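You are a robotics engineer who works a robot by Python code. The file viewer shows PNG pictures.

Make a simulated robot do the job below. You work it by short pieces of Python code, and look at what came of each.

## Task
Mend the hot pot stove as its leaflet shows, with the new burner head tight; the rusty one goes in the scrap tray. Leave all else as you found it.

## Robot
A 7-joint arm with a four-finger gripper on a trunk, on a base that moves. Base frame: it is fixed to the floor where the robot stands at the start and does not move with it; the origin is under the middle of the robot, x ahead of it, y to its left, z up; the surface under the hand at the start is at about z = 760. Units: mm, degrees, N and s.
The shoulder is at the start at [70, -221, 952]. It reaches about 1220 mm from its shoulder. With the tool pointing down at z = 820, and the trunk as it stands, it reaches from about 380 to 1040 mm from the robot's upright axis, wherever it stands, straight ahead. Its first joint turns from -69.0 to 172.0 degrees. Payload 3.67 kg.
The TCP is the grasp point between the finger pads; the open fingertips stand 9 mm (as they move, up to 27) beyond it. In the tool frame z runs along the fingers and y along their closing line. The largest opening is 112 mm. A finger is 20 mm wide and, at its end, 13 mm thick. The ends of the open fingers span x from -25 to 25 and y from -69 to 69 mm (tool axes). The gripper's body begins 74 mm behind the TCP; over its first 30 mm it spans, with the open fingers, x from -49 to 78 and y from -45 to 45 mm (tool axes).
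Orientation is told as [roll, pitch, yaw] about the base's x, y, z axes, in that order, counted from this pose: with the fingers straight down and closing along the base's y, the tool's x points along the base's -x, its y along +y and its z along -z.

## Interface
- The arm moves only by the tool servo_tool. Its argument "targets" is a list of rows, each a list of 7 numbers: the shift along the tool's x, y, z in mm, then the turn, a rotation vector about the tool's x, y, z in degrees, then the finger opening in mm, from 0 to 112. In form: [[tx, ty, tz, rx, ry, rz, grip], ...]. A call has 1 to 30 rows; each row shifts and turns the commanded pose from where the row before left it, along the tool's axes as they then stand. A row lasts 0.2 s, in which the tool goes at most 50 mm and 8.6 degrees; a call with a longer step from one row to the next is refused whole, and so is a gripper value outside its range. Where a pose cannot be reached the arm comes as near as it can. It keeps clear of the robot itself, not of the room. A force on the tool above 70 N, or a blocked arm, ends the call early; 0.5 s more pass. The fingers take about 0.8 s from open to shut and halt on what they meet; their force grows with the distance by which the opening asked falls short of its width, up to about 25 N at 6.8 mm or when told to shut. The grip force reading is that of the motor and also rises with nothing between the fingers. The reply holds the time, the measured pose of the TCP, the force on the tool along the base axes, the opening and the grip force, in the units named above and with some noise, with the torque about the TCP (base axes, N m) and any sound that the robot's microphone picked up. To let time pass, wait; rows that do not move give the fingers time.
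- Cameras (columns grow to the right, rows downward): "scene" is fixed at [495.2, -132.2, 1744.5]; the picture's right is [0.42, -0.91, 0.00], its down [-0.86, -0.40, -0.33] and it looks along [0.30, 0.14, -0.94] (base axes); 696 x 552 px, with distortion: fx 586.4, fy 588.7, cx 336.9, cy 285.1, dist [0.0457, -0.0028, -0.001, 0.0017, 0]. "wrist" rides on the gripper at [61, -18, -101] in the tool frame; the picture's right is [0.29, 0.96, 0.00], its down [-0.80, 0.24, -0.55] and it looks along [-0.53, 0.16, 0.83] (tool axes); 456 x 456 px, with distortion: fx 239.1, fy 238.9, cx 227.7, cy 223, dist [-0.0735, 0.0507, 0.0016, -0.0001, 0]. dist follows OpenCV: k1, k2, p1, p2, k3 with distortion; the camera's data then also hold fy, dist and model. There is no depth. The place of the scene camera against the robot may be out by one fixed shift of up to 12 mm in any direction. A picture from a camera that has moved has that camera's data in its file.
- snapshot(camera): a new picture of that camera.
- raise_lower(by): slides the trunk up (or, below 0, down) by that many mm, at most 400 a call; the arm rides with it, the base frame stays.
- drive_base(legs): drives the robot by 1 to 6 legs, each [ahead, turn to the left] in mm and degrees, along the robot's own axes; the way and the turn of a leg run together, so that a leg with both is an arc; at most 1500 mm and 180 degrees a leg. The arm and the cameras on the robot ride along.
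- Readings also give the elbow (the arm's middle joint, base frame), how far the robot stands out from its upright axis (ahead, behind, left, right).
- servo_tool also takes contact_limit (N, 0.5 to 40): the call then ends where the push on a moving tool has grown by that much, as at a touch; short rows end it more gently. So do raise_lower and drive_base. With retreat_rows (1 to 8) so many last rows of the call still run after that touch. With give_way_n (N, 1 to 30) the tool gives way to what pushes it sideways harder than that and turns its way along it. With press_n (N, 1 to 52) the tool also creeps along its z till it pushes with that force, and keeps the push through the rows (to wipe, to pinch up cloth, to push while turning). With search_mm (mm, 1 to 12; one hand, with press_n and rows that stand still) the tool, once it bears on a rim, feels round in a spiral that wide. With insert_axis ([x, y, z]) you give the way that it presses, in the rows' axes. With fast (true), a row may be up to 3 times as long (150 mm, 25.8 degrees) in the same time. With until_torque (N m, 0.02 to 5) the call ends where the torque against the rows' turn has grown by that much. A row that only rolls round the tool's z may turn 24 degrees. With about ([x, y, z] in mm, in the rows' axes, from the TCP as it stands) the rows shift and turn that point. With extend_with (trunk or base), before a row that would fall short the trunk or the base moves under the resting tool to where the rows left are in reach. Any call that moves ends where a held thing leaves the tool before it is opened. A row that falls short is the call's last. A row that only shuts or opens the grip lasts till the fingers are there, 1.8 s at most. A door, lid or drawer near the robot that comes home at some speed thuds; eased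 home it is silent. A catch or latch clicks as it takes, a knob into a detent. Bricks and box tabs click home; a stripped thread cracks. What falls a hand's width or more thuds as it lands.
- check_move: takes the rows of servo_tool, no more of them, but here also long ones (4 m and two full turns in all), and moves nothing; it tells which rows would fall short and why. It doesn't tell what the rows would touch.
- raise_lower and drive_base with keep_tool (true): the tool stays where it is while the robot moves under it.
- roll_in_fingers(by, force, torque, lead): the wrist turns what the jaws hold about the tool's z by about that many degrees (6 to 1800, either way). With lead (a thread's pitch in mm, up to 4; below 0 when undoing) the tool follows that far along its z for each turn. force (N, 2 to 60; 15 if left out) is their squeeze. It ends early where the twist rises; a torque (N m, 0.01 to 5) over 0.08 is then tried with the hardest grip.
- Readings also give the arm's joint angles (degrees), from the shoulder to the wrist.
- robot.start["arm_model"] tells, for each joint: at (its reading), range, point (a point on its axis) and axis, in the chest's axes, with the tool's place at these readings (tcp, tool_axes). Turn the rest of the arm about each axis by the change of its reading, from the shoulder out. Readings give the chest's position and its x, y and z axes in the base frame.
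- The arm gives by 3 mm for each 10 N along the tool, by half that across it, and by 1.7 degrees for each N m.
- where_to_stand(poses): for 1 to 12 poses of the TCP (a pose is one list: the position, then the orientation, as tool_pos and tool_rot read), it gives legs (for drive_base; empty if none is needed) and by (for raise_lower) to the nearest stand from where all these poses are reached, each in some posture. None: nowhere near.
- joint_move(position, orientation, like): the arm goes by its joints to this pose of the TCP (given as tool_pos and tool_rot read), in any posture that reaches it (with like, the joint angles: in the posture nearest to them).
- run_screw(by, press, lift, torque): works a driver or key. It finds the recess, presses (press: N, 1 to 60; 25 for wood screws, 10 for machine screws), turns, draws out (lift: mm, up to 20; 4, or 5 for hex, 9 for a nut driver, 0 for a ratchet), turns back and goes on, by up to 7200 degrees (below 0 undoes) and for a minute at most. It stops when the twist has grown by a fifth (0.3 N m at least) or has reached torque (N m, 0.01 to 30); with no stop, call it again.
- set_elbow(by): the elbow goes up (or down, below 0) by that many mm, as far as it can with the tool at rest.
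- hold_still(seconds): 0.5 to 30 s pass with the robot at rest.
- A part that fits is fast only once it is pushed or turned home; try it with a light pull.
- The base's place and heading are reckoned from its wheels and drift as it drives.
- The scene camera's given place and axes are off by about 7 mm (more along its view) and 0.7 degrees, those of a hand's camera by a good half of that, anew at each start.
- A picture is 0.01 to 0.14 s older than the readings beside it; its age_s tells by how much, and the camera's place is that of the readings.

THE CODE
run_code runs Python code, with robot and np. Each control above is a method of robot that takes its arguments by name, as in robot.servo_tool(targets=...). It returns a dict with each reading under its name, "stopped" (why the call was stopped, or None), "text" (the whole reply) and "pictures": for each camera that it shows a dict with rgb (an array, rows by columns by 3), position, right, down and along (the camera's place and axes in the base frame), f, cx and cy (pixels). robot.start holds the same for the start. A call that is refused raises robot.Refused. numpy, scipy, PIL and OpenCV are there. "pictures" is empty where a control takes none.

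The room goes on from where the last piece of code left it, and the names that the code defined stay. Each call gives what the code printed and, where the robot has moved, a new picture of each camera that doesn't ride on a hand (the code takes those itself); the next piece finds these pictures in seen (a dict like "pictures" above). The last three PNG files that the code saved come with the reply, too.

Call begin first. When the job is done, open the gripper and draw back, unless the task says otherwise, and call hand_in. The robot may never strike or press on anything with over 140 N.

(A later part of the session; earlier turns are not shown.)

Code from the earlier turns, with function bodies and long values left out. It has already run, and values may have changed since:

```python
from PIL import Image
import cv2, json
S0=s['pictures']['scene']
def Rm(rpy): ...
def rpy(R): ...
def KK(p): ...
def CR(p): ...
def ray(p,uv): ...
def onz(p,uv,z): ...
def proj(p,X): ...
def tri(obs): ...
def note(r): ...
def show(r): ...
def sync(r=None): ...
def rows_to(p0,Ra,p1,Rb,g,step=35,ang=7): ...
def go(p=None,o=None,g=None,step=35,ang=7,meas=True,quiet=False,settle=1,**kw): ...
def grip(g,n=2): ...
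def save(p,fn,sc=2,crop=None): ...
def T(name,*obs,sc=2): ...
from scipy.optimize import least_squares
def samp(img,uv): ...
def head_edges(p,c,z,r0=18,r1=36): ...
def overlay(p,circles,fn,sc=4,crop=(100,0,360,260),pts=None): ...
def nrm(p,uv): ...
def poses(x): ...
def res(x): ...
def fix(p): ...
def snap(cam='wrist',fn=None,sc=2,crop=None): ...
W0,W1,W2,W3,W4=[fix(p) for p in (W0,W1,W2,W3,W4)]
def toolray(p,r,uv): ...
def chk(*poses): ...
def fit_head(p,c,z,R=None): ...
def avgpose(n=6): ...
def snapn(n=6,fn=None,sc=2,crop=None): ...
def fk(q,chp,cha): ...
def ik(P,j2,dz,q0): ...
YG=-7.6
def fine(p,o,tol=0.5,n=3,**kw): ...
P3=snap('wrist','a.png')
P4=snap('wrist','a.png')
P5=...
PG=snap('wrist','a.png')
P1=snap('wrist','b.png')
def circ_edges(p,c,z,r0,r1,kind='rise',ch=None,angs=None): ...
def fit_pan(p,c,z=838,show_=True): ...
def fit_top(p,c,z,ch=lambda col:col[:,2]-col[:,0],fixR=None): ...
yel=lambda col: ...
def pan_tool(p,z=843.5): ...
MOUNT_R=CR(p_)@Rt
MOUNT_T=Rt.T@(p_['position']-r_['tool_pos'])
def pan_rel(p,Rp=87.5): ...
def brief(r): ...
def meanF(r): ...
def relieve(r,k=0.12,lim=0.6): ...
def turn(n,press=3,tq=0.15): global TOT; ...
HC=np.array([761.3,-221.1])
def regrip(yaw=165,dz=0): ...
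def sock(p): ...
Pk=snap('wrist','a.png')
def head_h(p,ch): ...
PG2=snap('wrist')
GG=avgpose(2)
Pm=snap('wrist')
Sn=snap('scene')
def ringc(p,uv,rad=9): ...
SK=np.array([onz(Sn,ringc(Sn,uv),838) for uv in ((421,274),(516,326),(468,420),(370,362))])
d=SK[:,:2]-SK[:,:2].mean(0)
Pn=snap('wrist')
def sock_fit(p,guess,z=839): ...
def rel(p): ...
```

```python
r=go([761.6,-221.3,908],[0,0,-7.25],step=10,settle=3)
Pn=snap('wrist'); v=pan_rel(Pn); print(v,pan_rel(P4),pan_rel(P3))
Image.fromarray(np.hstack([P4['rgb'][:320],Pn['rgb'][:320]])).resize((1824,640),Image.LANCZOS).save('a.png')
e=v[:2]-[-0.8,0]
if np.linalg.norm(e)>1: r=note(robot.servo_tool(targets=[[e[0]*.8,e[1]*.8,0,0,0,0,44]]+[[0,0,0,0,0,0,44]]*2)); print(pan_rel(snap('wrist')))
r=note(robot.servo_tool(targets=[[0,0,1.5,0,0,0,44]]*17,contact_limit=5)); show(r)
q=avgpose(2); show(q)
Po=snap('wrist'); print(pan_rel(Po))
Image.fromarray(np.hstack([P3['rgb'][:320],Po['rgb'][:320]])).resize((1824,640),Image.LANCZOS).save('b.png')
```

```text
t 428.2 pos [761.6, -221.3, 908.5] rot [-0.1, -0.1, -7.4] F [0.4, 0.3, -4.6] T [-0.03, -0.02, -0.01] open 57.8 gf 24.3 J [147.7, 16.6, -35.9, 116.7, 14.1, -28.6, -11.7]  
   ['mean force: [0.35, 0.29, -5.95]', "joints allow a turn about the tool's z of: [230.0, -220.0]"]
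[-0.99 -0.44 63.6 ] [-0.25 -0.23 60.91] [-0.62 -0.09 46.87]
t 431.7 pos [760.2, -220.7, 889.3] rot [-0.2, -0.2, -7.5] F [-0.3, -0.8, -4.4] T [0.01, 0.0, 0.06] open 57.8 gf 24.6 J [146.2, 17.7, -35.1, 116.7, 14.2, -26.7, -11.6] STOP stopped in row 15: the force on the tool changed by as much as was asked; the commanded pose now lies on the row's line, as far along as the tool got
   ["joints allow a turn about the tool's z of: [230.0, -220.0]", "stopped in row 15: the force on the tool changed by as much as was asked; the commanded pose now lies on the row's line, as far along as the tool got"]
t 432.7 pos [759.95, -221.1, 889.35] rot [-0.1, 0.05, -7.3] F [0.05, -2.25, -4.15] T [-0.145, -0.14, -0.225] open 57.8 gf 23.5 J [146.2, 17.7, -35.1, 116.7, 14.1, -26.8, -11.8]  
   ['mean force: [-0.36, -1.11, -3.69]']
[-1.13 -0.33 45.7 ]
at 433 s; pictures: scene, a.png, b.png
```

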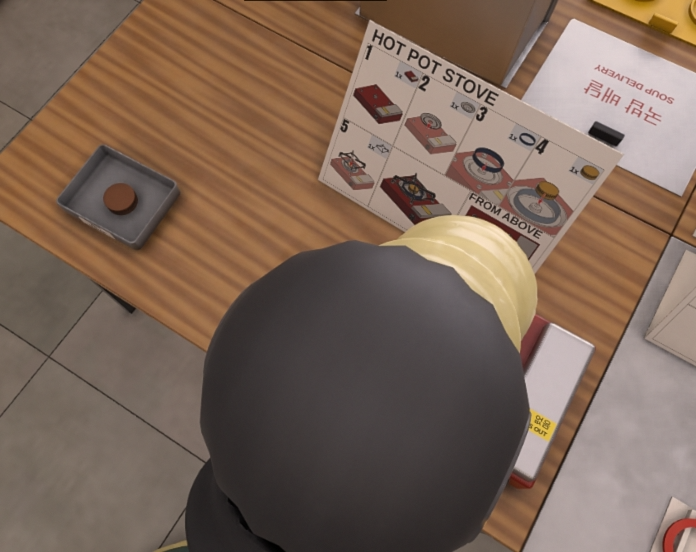

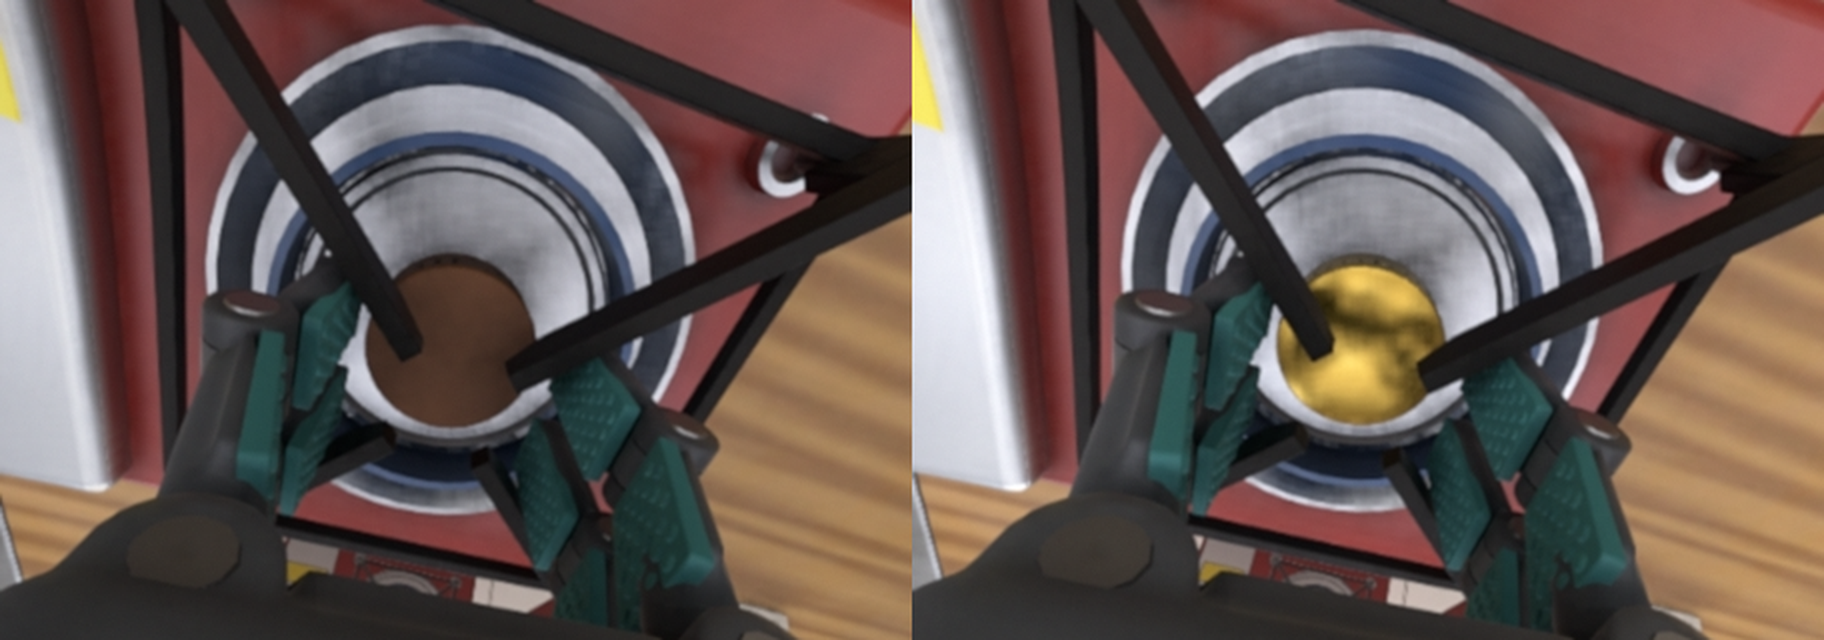

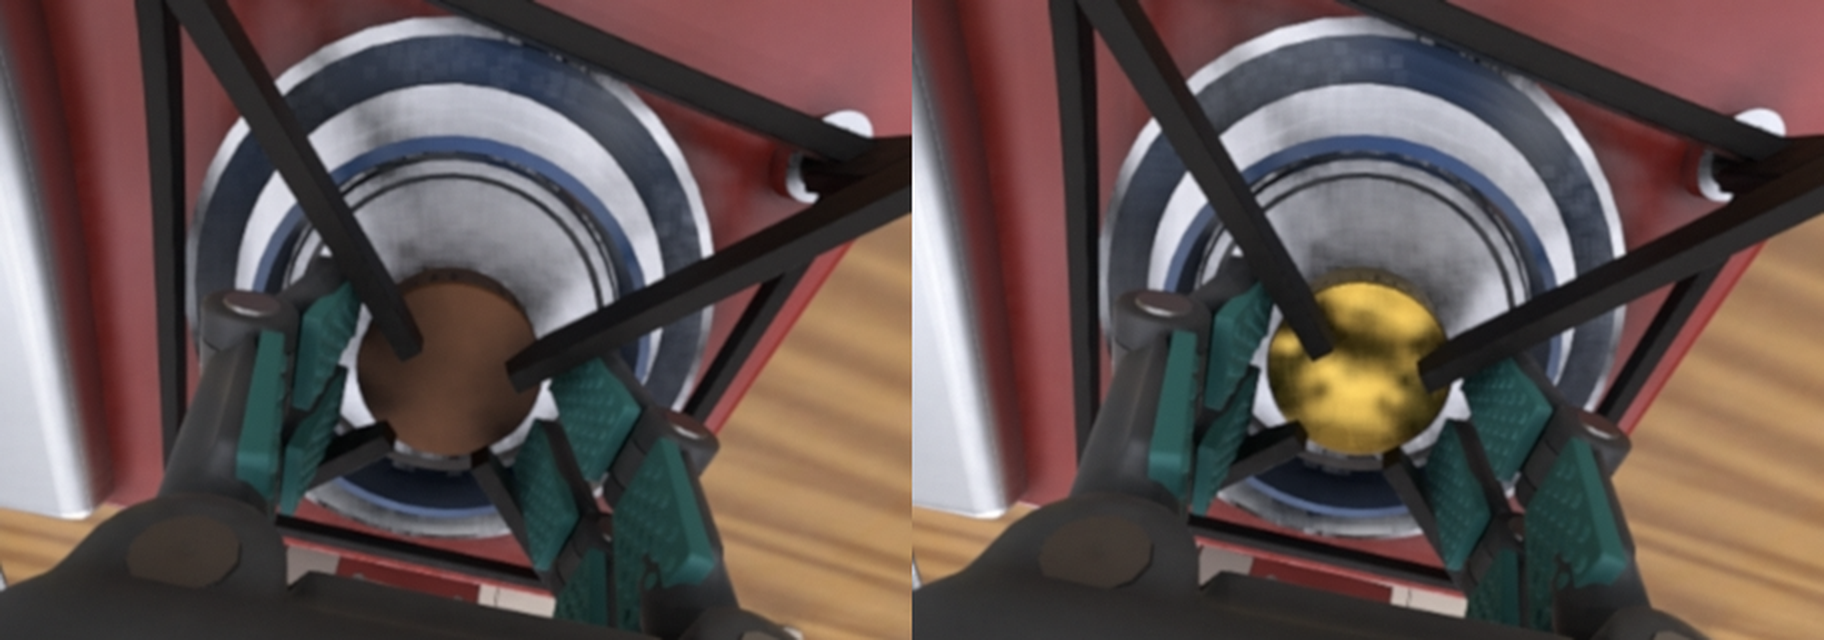

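```python
r=note(robot.servo_tool(targets=[[0,0,0.8,0,0,0,44]]*2+[[0,0,0,0,0,0,44]]*3)); show(r)
r=grip(62,2); r=grip(76,2)
r=go([*HC,950],[0,0,-7.3],step=8,settle=1)
r=go([720,-207,975],[0,0,-1],g=112,quiet=True)
r=go([675,-217,941],[0,-25,-0.6],settle=3); X4=snap('wrist')
Image.fromarray(np.hstack([W4['rgb'][:300,50:410],X4['rgb'][:300,50:410]])).resize((1800,750),Image.LANCZOS).save('a.png')
r=go([717,-147,959],[-25,-20,-0.6],settle=3); X3=snap('wrist')
Image.fromarray(np.hstack([W3['rgb'][:300,50:410],X3['rgb'][:300,50:410]])).resize((1800,750),Image.LANCZOS).save('b.png')
```

```text
t 433.8 pos [760.2, -220.9, 889.2] rot [0.0, 0.1, -7.4] F [-1.9, -1.0, -2.6] T [-0.43, -0.16, -0.28] open 57.8 gf 24.1 J [146.2, 17.8, -35.1, 116.7, 14.1, -26.8, -11.7]  
   ['mean force: [-0.44, -2.18, -1.87]', "joints allow a turn about the tool's z of: [230.0, -220.0]"]
t 435.6 pos [759.8, -220.6, 889.7] rot [0.0, 0.1, -7.5] F [-0.2, 0.0, -0.3] T [0.04, 0.01, -0.02] open 61.6 gf 0.0 J [146.2, 17.7, -35.1, 116.7, 14.2, -26.9, -11.6]  
   ['mean force: [-0.4, -0.71, -0.74]', "joints allow a turn about the tool's z of: [230.0, -220.0]"]
t 436.4 pos [760.1, -220.3, 889.6] rot [0.0, 0.2, -7.5] F [0.8, 0.7, 1.3] T [-0.03, -0.01, -0.01] open 75.6 gf 0.0 J [146.2, 17.7, -35.1, 116.6, 14.2, -26.9, -11.6]  
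   ['mean force: [0.06, 0.24, 0.18]', "joints allow a turn about the tool's z of: [230.0, -220.0]"]
t 438.4 pos [761.1, -221.2, 949.7] rot [-0.1, 0.0, -6.9] F [-0.8, -0.2, 0.7] T [0.01, -0.02, -0.01] open 75.6 gf 0.1 J [150.9, 14.4, -37.4, 116.4, 13.0, -32.9, -11.2]  
   ["joints allow a turn about the tool's z of: [230.0, -210.0]"]
t 440.9 pos [673.8, -217.1, 940.7] rot [0.0, -24.7, -0.8] F [0.0, -0.3, -0.5] T [0.01, 0.01, 0.0] open 111.6 gf 0.1 J [164.6, 19.2, -37.0, 140.3, 9.7, 8.8, -19.1]  
   ['mean force: [0.09, 0.11, 0.2]', "joints allow a turn about the tool's z of: [230.0, -250.0]"]
t 444.0 pos [718.8, -145.0, 961.3] rot [-24.8, -19.8, -0.6] F [0.3, 0.6, -0.7] T [0.03, -0.01, 0.03] open 111.6 gf 0.2 J [146.6, -9.0, -29.0, 130.7, -34.4, -11.7, 51.9]  
   ['mean force: [0.28, 0.3, 0.36]', "joints allow a turn about the tool's z of: [80.0, -260.0]"]
at 444 s; pictures: scene, a.png, b.png
```

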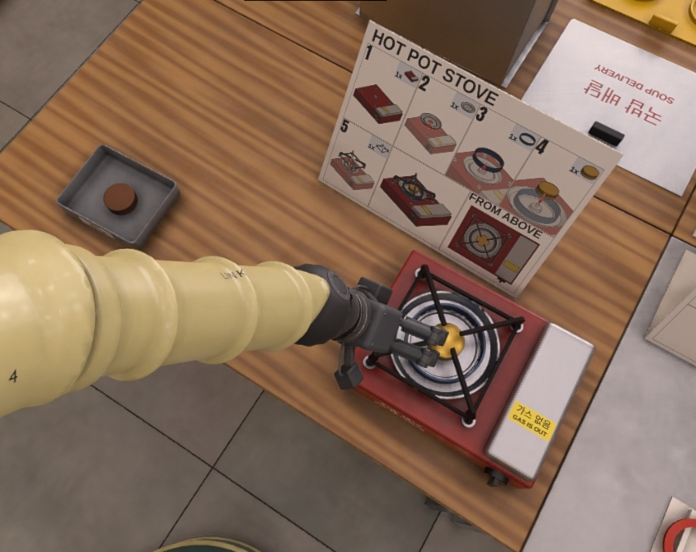

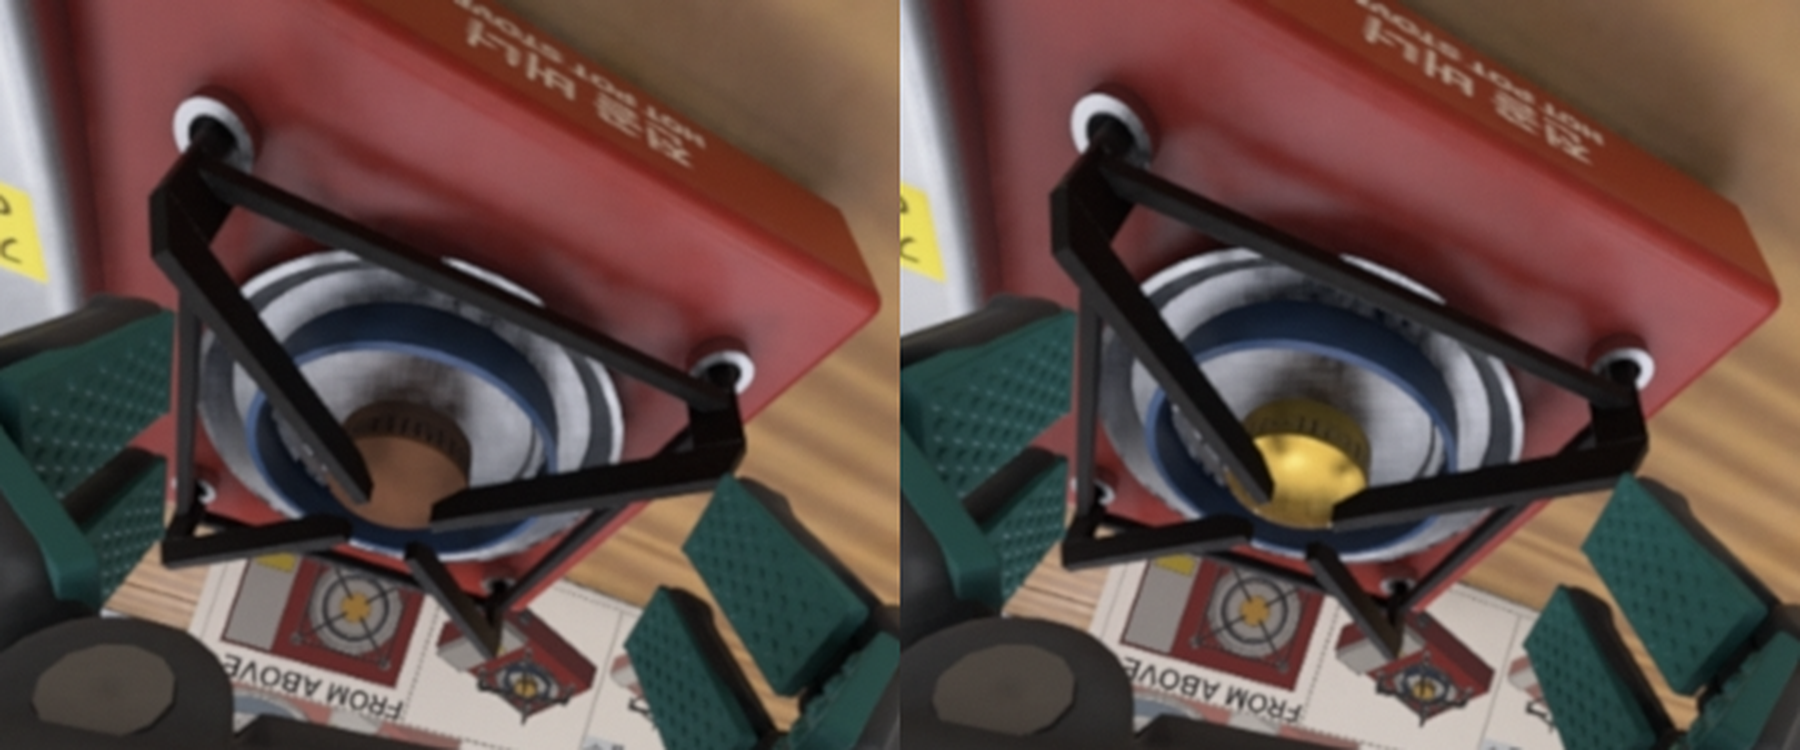

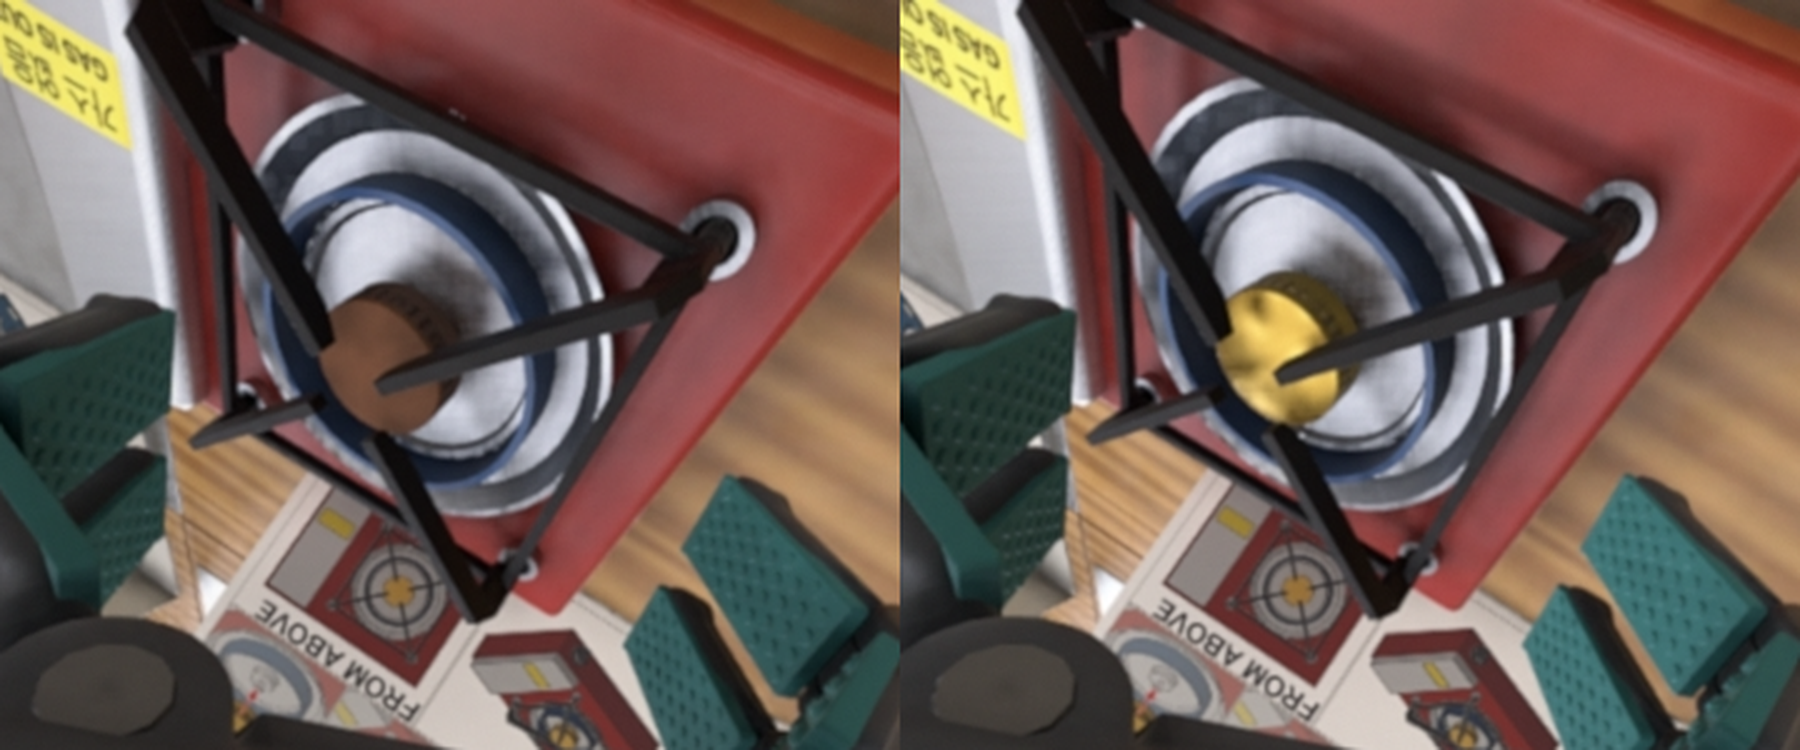

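```python
r=go([690,-60,1000],[0,0,0],quiet=True)
r=go([640,230,1010],[0,0,20],settle=3); print(r['elbow'])
r=note(robot.hold_still(seconds=2))
Sf=snap('scene')
Image.fromarray(np.hstack([S0['rgb'][230:500,330:610],Sf['rgb'][230:500,330:610]])).resize((1680,810),Image.LANCZOS).save('a.png')
```

```text
t 448.4 pos [640.4, 231.8, 1007.0] rot [-0.4, 0.1, 19.8] F [0.0, -0.5, -0.7] T [-0.02, 0.01, 0.02] open 111.6 gf 0.1 J [150.8, 7.2, 14.9, 113.7, -20.9, -41.3, 38.0]  
   ['mean force: [-0.04, 0.75, 0.02]', "joints allow a turn about the tool's z of: [100.0, -250.0]"]
[445.8, -48.8, 1569.5]
at 450 s; pictures: scene, a.png
```

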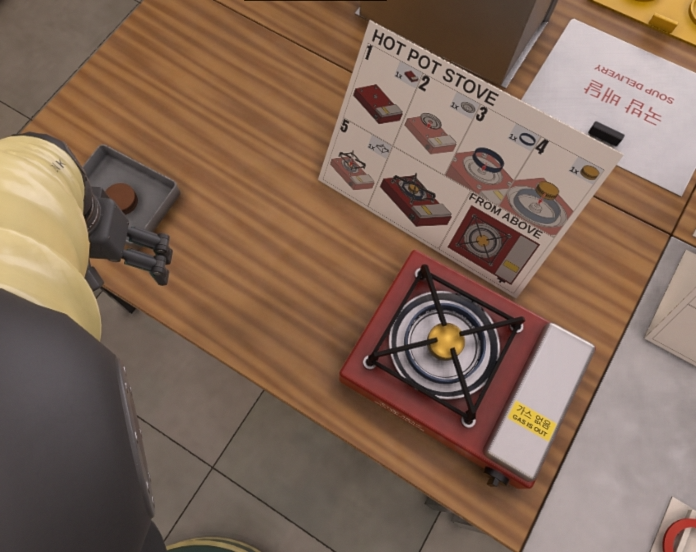

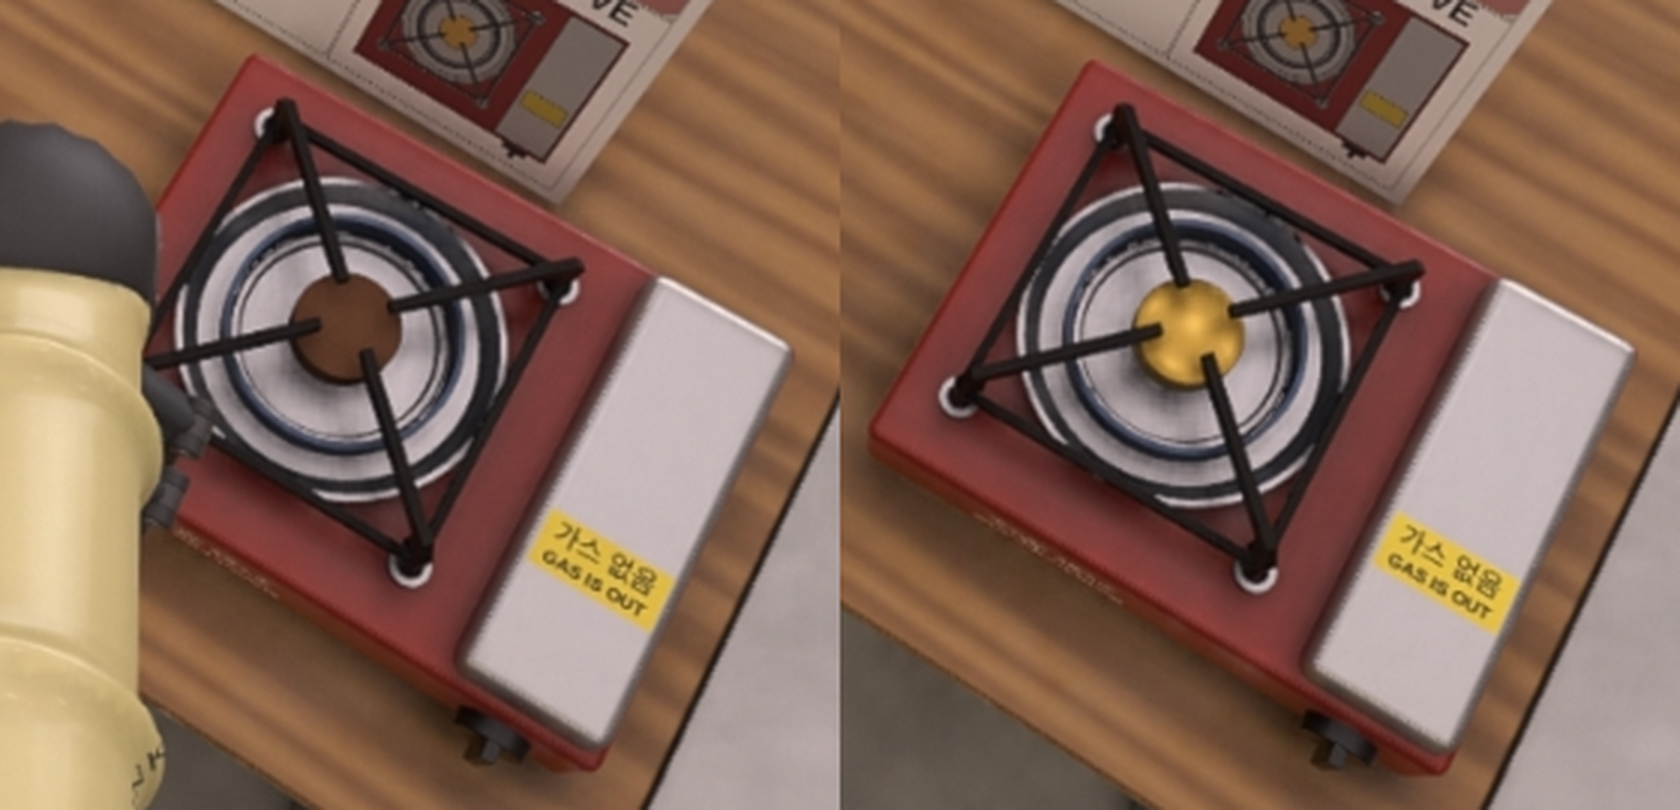

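Request:
hand_in()

```text
Handed in.
```

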